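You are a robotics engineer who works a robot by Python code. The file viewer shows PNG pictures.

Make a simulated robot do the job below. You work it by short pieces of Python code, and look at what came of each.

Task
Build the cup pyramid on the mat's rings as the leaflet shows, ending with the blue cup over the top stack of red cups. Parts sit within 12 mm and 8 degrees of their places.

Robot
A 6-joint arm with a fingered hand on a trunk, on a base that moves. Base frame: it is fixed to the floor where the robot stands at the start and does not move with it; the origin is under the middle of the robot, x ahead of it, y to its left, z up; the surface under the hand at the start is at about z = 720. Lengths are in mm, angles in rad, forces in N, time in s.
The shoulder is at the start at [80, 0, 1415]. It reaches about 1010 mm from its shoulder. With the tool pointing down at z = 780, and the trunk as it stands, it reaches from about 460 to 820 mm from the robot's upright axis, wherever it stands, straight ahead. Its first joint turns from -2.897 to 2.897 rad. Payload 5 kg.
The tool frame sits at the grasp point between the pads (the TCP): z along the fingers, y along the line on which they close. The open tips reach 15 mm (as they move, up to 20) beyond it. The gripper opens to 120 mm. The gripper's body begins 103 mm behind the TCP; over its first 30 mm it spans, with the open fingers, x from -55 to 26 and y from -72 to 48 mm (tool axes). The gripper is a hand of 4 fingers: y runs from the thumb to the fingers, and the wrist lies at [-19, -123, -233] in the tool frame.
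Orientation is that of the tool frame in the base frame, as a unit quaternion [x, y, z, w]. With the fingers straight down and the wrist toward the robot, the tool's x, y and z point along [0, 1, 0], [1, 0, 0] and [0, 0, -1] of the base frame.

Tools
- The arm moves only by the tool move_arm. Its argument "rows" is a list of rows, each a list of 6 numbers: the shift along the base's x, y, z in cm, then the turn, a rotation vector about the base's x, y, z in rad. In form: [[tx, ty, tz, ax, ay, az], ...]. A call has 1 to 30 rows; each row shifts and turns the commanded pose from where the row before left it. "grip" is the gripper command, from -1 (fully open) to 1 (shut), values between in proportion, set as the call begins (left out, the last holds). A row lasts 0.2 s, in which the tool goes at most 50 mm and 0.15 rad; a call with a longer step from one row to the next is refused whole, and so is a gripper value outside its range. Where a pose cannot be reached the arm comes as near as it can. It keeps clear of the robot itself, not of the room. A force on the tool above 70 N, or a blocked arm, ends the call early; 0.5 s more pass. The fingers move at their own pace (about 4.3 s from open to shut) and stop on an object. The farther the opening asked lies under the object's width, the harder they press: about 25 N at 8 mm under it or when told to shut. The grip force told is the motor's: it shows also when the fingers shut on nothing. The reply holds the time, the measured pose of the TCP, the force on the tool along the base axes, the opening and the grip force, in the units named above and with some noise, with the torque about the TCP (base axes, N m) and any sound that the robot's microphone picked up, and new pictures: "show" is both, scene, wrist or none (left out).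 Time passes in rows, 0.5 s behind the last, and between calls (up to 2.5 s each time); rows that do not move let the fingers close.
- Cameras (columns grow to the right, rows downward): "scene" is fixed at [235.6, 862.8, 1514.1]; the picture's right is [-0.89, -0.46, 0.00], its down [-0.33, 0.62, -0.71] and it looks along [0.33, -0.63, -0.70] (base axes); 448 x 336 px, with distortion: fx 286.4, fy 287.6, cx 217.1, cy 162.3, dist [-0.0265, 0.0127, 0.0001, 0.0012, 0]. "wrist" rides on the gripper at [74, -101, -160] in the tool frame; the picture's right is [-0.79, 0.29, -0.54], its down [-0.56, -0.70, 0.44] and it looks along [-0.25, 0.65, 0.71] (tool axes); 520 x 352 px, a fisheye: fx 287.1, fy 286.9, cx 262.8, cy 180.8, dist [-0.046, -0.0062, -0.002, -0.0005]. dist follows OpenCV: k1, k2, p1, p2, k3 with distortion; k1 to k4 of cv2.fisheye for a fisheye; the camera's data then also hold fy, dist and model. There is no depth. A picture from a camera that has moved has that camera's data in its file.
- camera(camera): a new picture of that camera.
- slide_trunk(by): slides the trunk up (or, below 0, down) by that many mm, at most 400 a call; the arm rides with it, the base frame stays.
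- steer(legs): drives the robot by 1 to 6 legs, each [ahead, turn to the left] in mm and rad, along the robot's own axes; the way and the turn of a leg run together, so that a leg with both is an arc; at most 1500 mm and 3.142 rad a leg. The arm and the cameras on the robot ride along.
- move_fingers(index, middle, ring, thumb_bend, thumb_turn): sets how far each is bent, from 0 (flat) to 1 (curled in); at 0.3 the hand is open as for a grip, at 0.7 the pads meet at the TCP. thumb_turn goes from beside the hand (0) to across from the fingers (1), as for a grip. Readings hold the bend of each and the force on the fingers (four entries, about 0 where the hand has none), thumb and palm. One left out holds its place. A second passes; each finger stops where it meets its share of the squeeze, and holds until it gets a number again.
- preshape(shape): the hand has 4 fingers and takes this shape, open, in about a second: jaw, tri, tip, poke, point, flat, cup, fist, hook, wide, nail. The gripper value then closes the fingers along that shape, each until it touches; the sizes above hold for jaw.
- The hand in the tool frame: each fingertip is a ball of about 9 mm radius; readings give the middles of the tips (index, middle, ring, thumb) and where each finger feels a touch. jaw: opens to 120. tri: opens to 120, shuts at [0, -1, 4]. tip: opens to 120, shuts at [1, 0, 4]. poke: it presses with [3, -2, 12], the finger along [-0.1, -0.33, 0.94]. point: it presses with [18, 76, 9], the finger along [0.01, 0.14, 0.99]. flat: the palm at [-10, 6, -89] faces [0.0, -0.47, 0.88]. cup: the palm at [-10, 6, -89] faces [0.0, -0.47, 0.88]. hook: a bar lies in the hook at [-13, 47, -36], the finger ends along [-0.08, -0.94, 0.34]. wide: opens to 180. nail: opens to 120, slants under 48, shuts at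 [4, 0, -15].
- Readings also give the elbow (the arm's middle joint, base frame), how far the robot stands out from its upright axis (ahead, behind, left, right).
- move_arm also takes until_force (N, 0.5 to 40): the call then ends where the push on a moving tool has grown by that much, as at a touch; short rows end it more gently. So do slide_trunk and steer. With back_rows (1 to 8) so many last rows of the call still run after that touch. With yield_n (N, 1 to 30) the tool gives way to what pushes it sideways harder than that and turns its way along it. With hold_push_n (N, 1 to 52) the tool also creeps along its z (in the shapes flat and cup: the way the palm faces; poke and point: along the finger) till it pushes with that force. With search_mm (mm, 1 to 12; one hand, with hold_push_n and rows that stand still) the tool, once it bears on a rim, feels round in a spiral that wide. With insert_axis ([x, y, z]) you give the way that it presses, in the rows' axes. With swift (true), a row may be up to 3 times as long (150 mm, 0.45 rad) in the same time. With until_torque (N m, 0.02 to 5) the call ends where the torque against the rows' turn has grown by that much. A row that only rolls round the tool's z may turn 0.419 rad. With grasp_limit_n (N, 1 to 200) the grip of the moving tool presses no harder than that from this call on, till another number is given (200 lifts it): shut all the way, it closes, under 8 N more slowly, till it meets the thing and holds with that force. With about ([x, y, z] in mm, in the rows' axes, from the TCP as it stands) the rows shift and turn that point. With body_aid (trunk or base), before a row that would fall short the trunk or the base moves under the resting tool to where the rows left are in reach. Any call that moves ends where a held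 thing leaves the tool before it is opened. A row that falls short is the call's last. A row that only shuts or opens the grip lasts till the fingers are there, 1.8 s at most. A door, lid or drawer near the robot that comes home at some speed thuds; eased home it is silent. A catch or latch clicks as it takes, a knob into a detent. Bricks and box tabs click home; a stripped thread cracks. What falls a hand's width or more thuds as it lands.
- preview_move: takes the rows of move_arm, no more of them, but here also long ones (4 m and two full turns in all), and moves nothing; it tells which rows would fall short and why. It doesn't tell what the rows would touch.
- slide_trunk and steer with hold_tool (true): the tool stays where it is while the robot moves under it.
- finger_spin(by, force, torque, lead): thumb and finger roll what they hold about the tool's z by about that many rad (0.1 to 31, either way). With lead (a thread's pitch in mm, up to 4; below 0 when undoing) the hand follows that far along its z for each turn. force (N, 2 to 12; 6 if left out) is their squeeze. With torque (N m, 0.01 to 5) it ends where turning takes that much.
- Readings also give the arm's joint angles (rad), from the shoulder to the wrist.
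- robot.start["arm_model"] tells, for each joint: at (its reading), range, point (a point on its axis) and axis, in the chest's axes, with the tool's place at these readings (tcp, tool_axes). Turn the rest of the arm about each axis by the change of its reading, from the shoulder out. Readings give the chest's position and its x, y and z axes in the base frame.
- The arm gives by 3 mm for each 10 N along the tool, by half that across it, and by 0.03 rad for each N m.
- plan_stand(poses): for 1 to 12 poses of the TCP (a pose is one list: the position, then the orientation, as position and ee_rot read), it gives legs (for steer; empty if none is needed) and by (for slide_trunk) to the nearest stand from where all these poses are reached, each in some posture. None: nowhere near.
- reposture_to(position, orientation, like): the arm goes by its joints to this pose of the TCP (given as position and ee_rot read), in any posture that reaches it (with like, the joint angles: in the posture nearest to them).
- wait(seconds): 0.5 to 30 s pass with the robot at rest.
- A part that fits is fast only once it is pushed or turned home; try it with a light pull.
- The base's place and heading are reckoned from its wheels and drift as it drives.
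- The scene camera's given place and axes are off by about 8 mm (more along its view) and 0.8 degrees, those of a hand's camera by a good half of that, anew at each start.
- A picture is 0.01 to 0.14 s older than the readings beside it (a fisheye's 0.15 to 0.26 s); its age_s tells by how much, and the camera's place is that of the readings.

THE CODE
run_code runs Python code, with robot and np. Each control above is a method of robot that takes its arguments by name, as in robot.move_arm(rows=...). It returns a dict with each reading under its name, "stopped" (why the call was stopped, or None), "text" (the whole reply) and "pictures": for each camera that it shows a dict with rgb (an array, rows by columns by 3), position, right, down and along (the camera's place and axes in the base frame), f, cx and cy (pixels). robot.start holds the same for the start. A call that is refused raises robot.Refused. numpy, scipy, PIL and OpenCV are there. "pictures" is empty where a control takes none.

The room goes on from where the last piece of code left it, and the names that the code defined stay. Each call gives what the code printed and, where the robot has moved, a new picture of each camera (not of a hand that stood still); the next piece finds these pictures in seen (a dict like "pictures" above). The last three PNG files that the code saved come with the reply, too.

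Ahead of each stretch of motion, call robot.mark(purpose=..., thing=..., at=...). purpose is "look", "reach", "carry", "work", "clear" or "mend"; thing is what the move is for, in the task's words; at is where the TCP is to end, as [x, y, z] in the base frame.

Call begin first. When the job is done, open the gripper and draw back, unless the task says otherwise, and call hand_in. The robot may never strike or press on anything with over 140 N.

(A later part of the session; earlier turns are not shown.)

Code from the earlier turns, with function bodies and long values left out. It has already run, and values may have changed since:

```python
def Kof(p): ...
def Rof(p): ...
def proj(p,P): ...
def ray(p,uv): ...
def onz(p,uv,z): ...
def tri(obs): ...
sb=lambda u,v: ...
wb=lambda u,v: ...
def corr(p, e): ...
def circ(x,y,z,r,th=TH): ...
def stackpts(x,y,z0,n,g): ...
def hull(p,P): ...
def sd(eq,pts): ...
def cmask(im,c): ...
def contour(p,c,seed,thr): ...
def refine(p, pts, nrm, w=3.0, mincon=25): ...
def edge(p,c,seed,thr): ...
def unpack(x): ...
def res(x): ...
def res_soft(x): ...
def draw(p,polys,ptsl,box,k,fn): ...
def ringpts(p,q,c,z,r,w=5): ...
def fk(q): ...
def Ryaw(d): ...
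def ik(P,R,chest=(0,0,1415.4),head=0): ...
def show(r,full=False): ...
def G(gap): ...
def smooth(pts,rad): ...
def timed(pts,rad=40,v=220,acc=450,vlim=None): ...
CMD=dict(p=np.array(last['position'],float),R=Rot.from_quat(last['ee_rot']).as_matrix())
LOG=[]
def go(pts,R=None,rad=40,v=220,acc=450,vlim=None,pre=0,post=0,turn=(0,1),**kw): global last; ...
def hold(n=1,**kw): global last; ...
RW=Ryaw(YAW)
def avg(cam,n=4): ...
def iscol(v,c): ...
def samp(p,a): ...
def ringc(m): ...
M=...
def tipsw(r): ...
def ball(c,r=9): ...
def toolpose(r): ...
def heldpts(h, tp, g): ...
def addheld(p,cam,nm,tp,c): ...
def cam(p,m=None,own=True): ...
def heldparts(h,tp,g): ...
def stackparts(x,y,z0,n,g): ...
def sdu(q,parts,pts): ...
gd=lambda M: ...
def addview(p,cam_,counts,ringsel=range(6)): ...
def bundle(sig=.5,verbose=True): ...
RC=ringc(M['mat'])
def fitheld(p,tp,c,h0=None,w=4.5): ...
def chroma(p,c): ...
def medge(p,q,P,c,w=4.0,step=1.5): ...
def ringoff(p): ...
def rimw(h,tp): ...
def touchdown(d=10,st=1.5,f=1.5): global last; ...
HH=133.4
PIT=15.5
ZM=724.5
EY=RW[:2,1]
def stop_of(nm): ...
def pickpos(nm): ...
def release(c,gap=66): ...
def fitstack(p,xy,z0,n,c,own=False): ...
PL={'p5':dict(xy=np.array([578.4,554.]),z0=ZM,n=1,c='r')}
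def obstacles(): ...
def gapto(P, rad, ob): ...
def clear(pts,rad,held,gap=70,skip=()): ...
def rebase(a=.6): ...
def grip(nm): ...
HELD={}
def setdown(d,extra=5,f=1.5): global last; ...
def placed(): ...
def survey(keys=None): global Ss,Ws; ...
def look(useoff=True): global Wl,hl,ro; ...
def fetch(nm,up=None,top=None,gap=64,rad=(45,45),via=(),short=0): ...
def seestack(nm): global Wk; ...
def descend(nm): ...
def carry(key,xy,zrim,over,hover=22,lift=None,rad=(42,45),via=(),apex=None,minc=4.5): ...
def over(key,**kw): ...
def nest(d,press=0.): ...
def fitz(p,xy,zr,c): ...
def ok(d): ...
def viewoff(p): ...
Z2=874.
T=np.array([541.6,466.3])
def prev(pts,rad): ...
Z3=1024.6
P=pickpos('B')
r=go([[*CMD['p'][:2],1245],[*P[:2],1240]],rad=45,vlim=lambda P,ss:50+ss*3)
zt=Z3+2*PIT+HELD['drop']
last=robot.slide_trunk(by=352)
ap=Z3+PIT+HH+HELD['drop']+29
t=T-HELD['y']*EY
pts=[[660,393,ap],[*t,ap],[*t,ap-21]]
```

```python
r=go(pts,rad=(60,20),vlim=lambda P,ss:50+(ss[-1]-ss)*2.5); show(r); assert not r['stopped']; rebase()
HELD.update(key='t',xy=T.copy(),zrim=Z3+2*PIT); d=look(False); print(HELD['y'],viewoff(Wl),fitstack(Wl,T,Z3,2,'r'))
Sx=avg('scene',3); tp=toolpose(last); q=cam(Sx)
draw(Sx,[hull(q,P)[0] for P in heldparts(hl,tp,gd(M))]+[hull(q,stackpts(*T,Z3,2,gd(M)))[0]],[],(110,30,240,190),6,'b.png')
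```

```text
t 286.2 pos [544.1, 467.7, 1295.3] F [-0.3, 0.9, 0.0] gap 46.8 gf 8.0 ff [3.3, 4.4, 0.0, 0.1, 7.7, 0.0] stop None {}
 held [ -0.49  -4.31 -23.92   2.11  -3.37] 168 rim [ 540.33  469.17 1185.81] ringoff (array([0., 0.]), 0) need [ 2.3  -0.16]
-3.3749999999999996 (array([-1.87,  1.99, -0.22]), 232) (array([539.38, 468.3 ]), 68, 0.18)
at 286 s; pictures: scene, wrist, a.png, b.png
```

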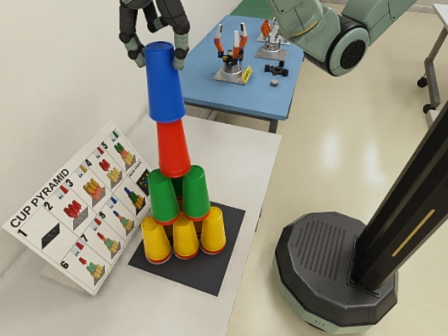

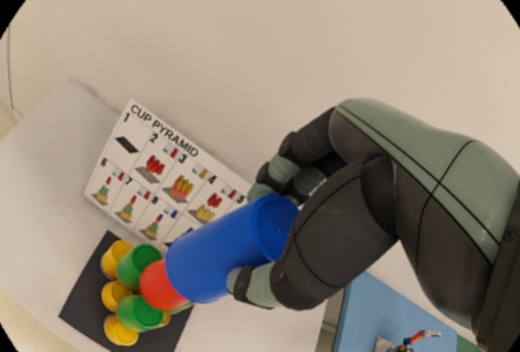

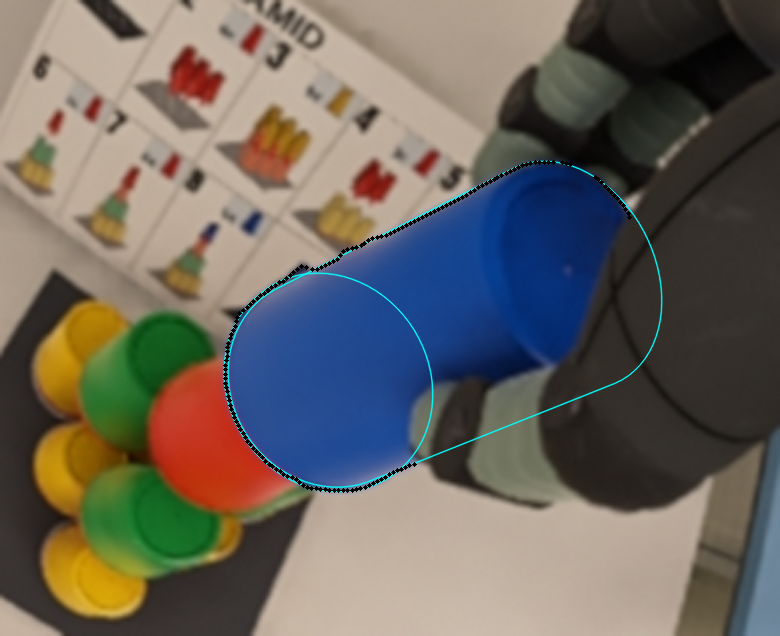

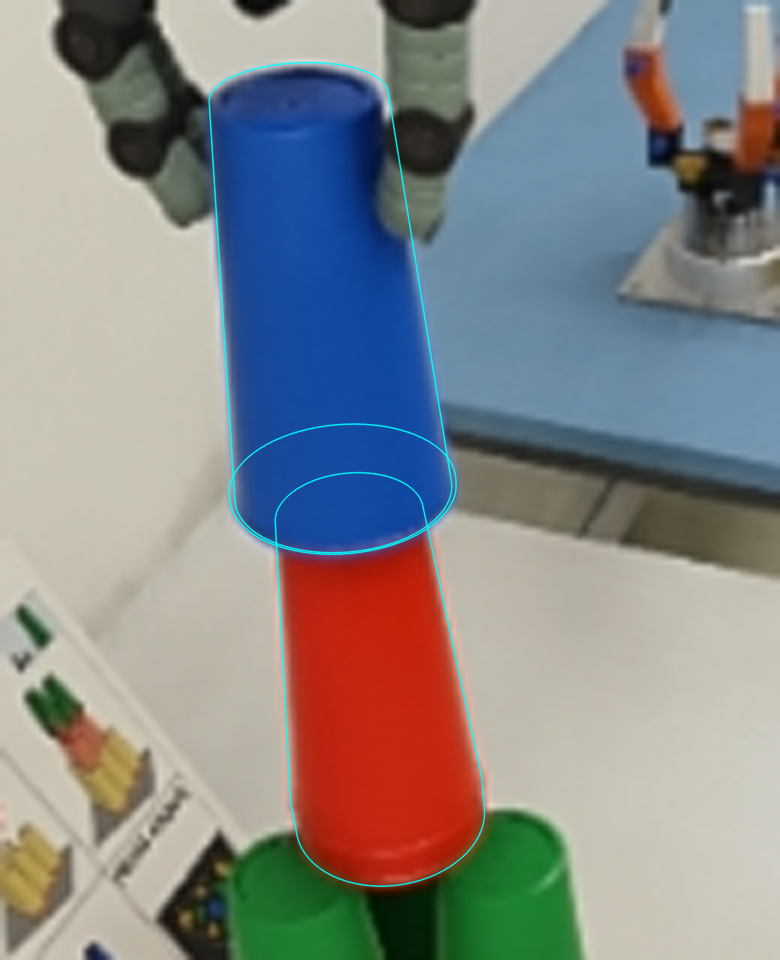

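```python
r=nest(np.array([-.3,0]),.2); assert abs(r['contact_force'][2])<6
show(release('b',72)); placed()
robot.mark(purpose='clear',thing='blue cup',at=[620,230,1235])
pts=[[*CMD['p'][:2],1265],[620,230,1235]]; prev(pts,42); print(clear(pts,42,False,120,skip=('t',)))
r=go(pts,rad=42,vlim=lambda P,ss:50+ss*3,grip=-1); show(r,True)
survey(); q=cam(Ss)
nom=[(c,ZM,2) for c in RC]+[(RC[i].mean(0),Z2,2) for i in ([0,1,2],[1,3,4],[2,4,5])]+[(RC.mean(0),Z3,3)]
draw(Ss,[hull(q,stackpts(*c,z,n,gd(M)))[0] for c,z,n in nom],[],(115,90,255,280),6,'a.png')
draw(Ss,[],[],(115,90,255,280),6,'b.png')
print(fitz(Ss,T,Z3+2*PIT,'b'),Z3+2*PIT)
print([ (x['time'],l) for x in LOG for l in x['text'].splitlines() if any(w in l.lower() for w in ('sound','thud','hear','click'))])
```

```text
t 288.2 pos [544.8, 467.6, 1167.6] F [0.5, 0.0, 0.1] gap 47.5 gf 7.7 ff [3.0, 4.9, 0.0, 0.0, 7.9, 0.0] stop None {}
t 289.8 pos [545.8, 467.9, 1166.1] F [-0.3, -0.2, -0.2] gap 71.3 gf 0.1 ff [0.1, 0.0, 0.1, 0.1, 0.0, 0.0] stop None {}
11 every row is in reach
fingertips at the last pose, as now bent (base frame): [[663.0, 247.0, 1231.0], [667.0, 224.0, 1231.0], [617.0, 196.0, 1302.0], [575.0, 223.0, 1232.0]]
{}
time: 292.4
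position: [619.9, 229.3, 1235.3]
ee_rot: [0.657, 0.754, 0.0, -0.001]
contact_force: [0.6, 0.4, 0.4]
moment: [0.01, 0.0, -0.01]
finger_gap: 114.4
gripper_force: 0.1
shape: tri
bend: [0.3, 0.3, 0.95, 0.34, 0.97]
finger forces: [0.0, 0.1, 0.1, 0.0, 0.1, 0.2]
fingertips: [[11.6, 68.0, 3.8], [-10.6, 69.3, 4.7], [-32.4, -8.3, -64.5], [0.6, -69.6, 2.4]]
joint angles: [-0.429, 0.506, 0.0, 1.998, -0.18, -1.876, 0.182]
elbow: [288.3, 97.2, 1219.4]
joints allow a turn about the tool's z of: [0.524, -1.222]
trunk travel left (down, up): [-836.0, 4.0]
robot x, y, heading: [2.0, 3.4, 0.004]
stands out: [715.0, 296.0, 338.0, 338.0]
chest position: [0.2, -1.0, 1554.8]
chest axes: [[1.0, 0.0001, 0.0], [-0.0001, 1.0, 0.0], [0.0, 0.0, 1.0]]

  p5 2 [0.4 1.1] (69, 0.09);  p4 2 [nan nan] (0, 0);  p3 2 [nan nan] (0, 0);  p2 2 [-1.4  1.7] (47, 0.12);  p1 2 [nan nan] (0, 0);  p0 2 [-2.2  0.6] (68, 0.11);  q2 2 [ 0.2 -0.2] (70, 0.15);  q1 2 [nan nan] (0, 0);  q0 2 [-0.9  0.9] (72, 0.13);  t 3 [-0.5 -0.4] (115, 0.23);
(array([ 538.45,  469.3 , 1059.18]), 116, 0.07) 1055.6
[]
at 292 s; pictures: scene, wrist, a.png, b.png
```

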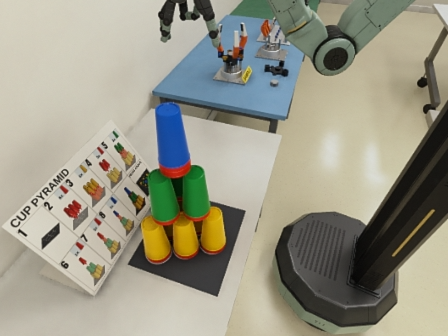

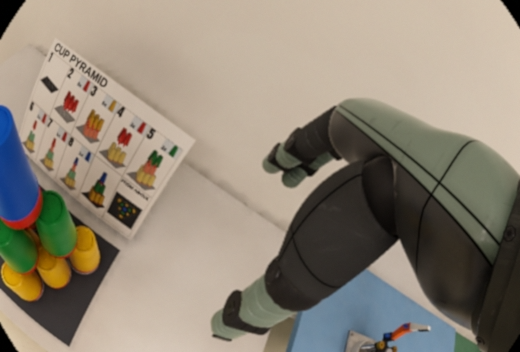

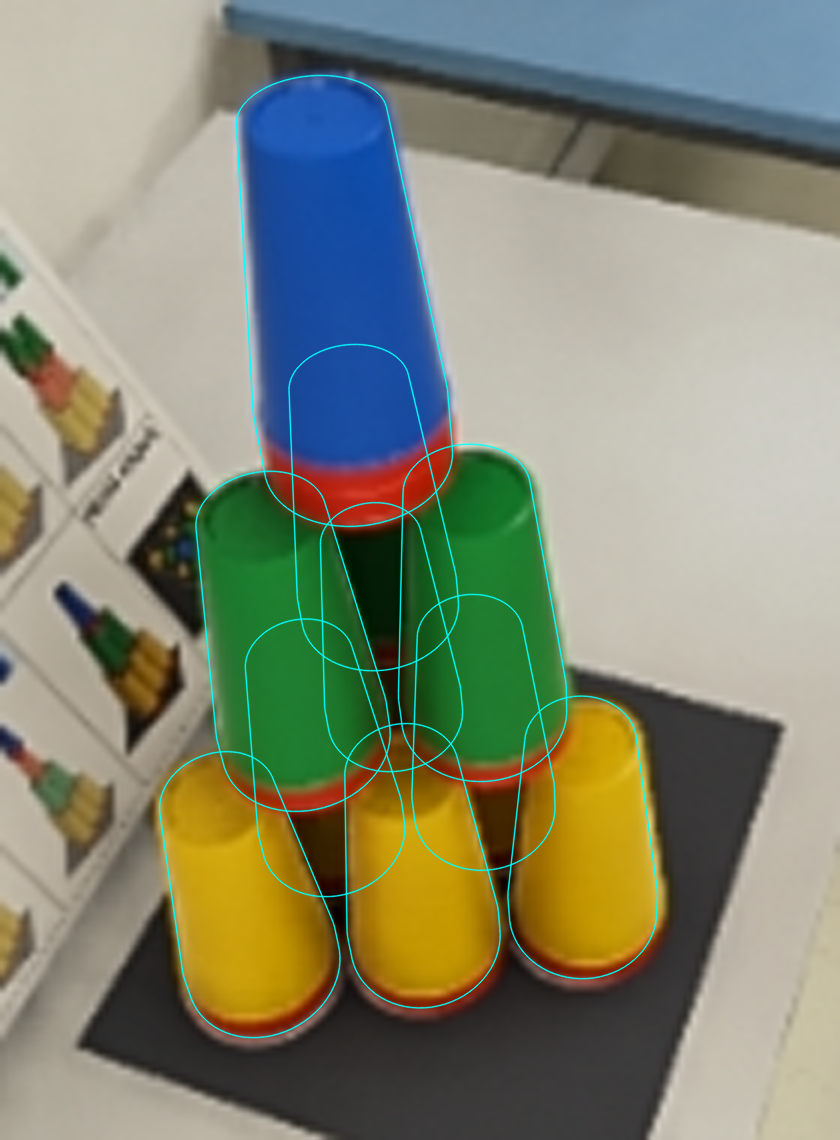

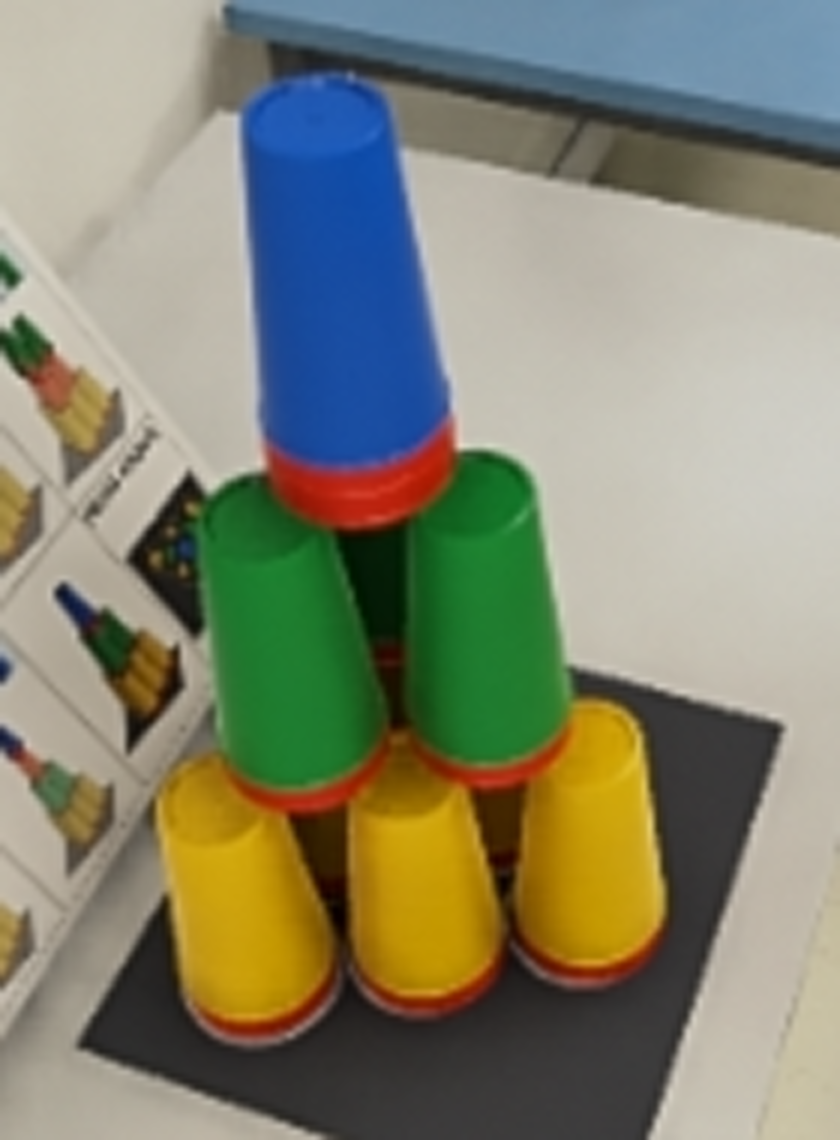

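```python
Wf=avg('wrist',4); q=cam(Wf)
for k,(c,z,n) in zip(['p0','p1','p2','p3','p4','p5','q0','q1','q2','t'],nom):
    if k in('p0','p1','p3','q1','q0','t'):
        a=fitstack(Wf,c,z+(n-1)*PIT,1,PL[k]['c']); print(k,(a[0]-c).round(1),a[1:])
draw(Wf,[hull(q,stackpts(*nom[i][0],nom[i][1],nom[i][2],gd(M)))[0] for i in (0,1,3,6,7,9)],[],(0,95,150,352),5,'a.png')
```

```text
p0 [-5.3 -3.1] (45, 0.17)
p1 [-3.8 -4.8] (68, 0.24)
p3 [ 2.2 -4.4] (76, 0.17)
q0 [-4.5  0.5] (23, 0.1)
q1 [-0.7 -4.2] (70, 0.18)
t [-2.1 -3.2] (98, 0.15)
at 292 s; pictures: a.png
```

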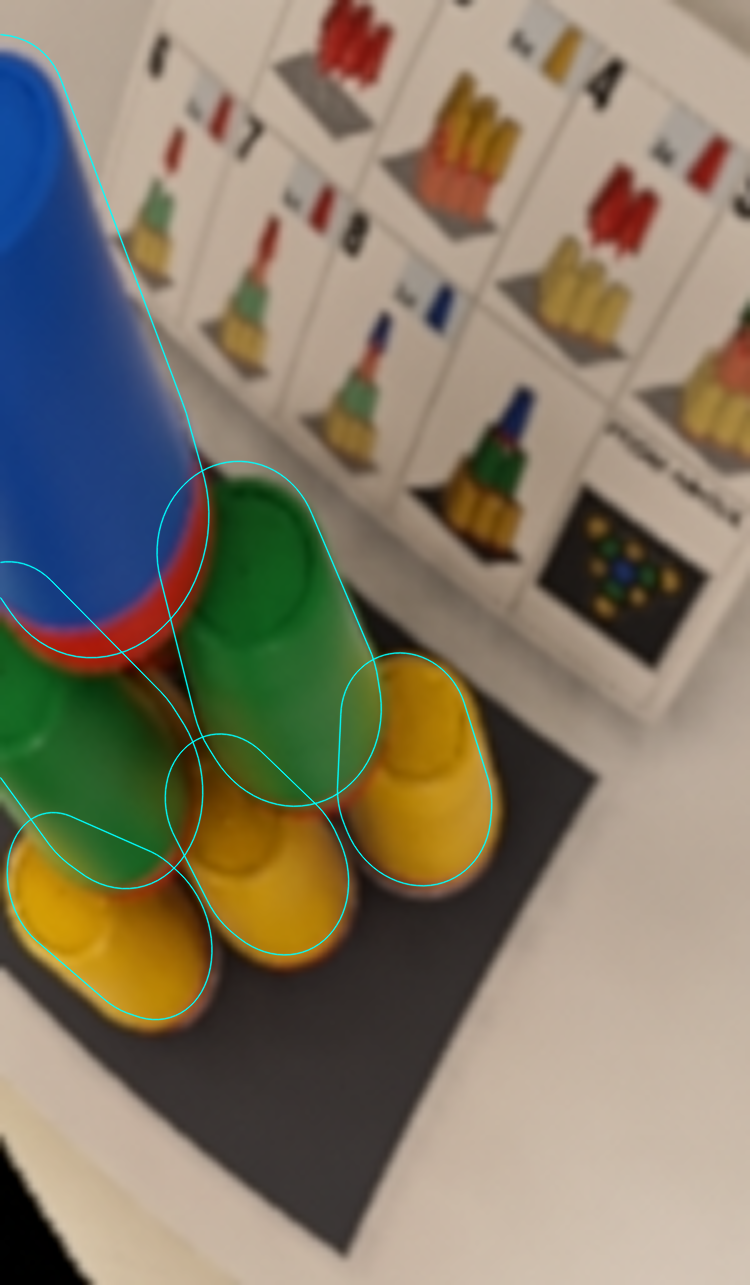

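Request:
hand_in()

```text
Handed in.
```

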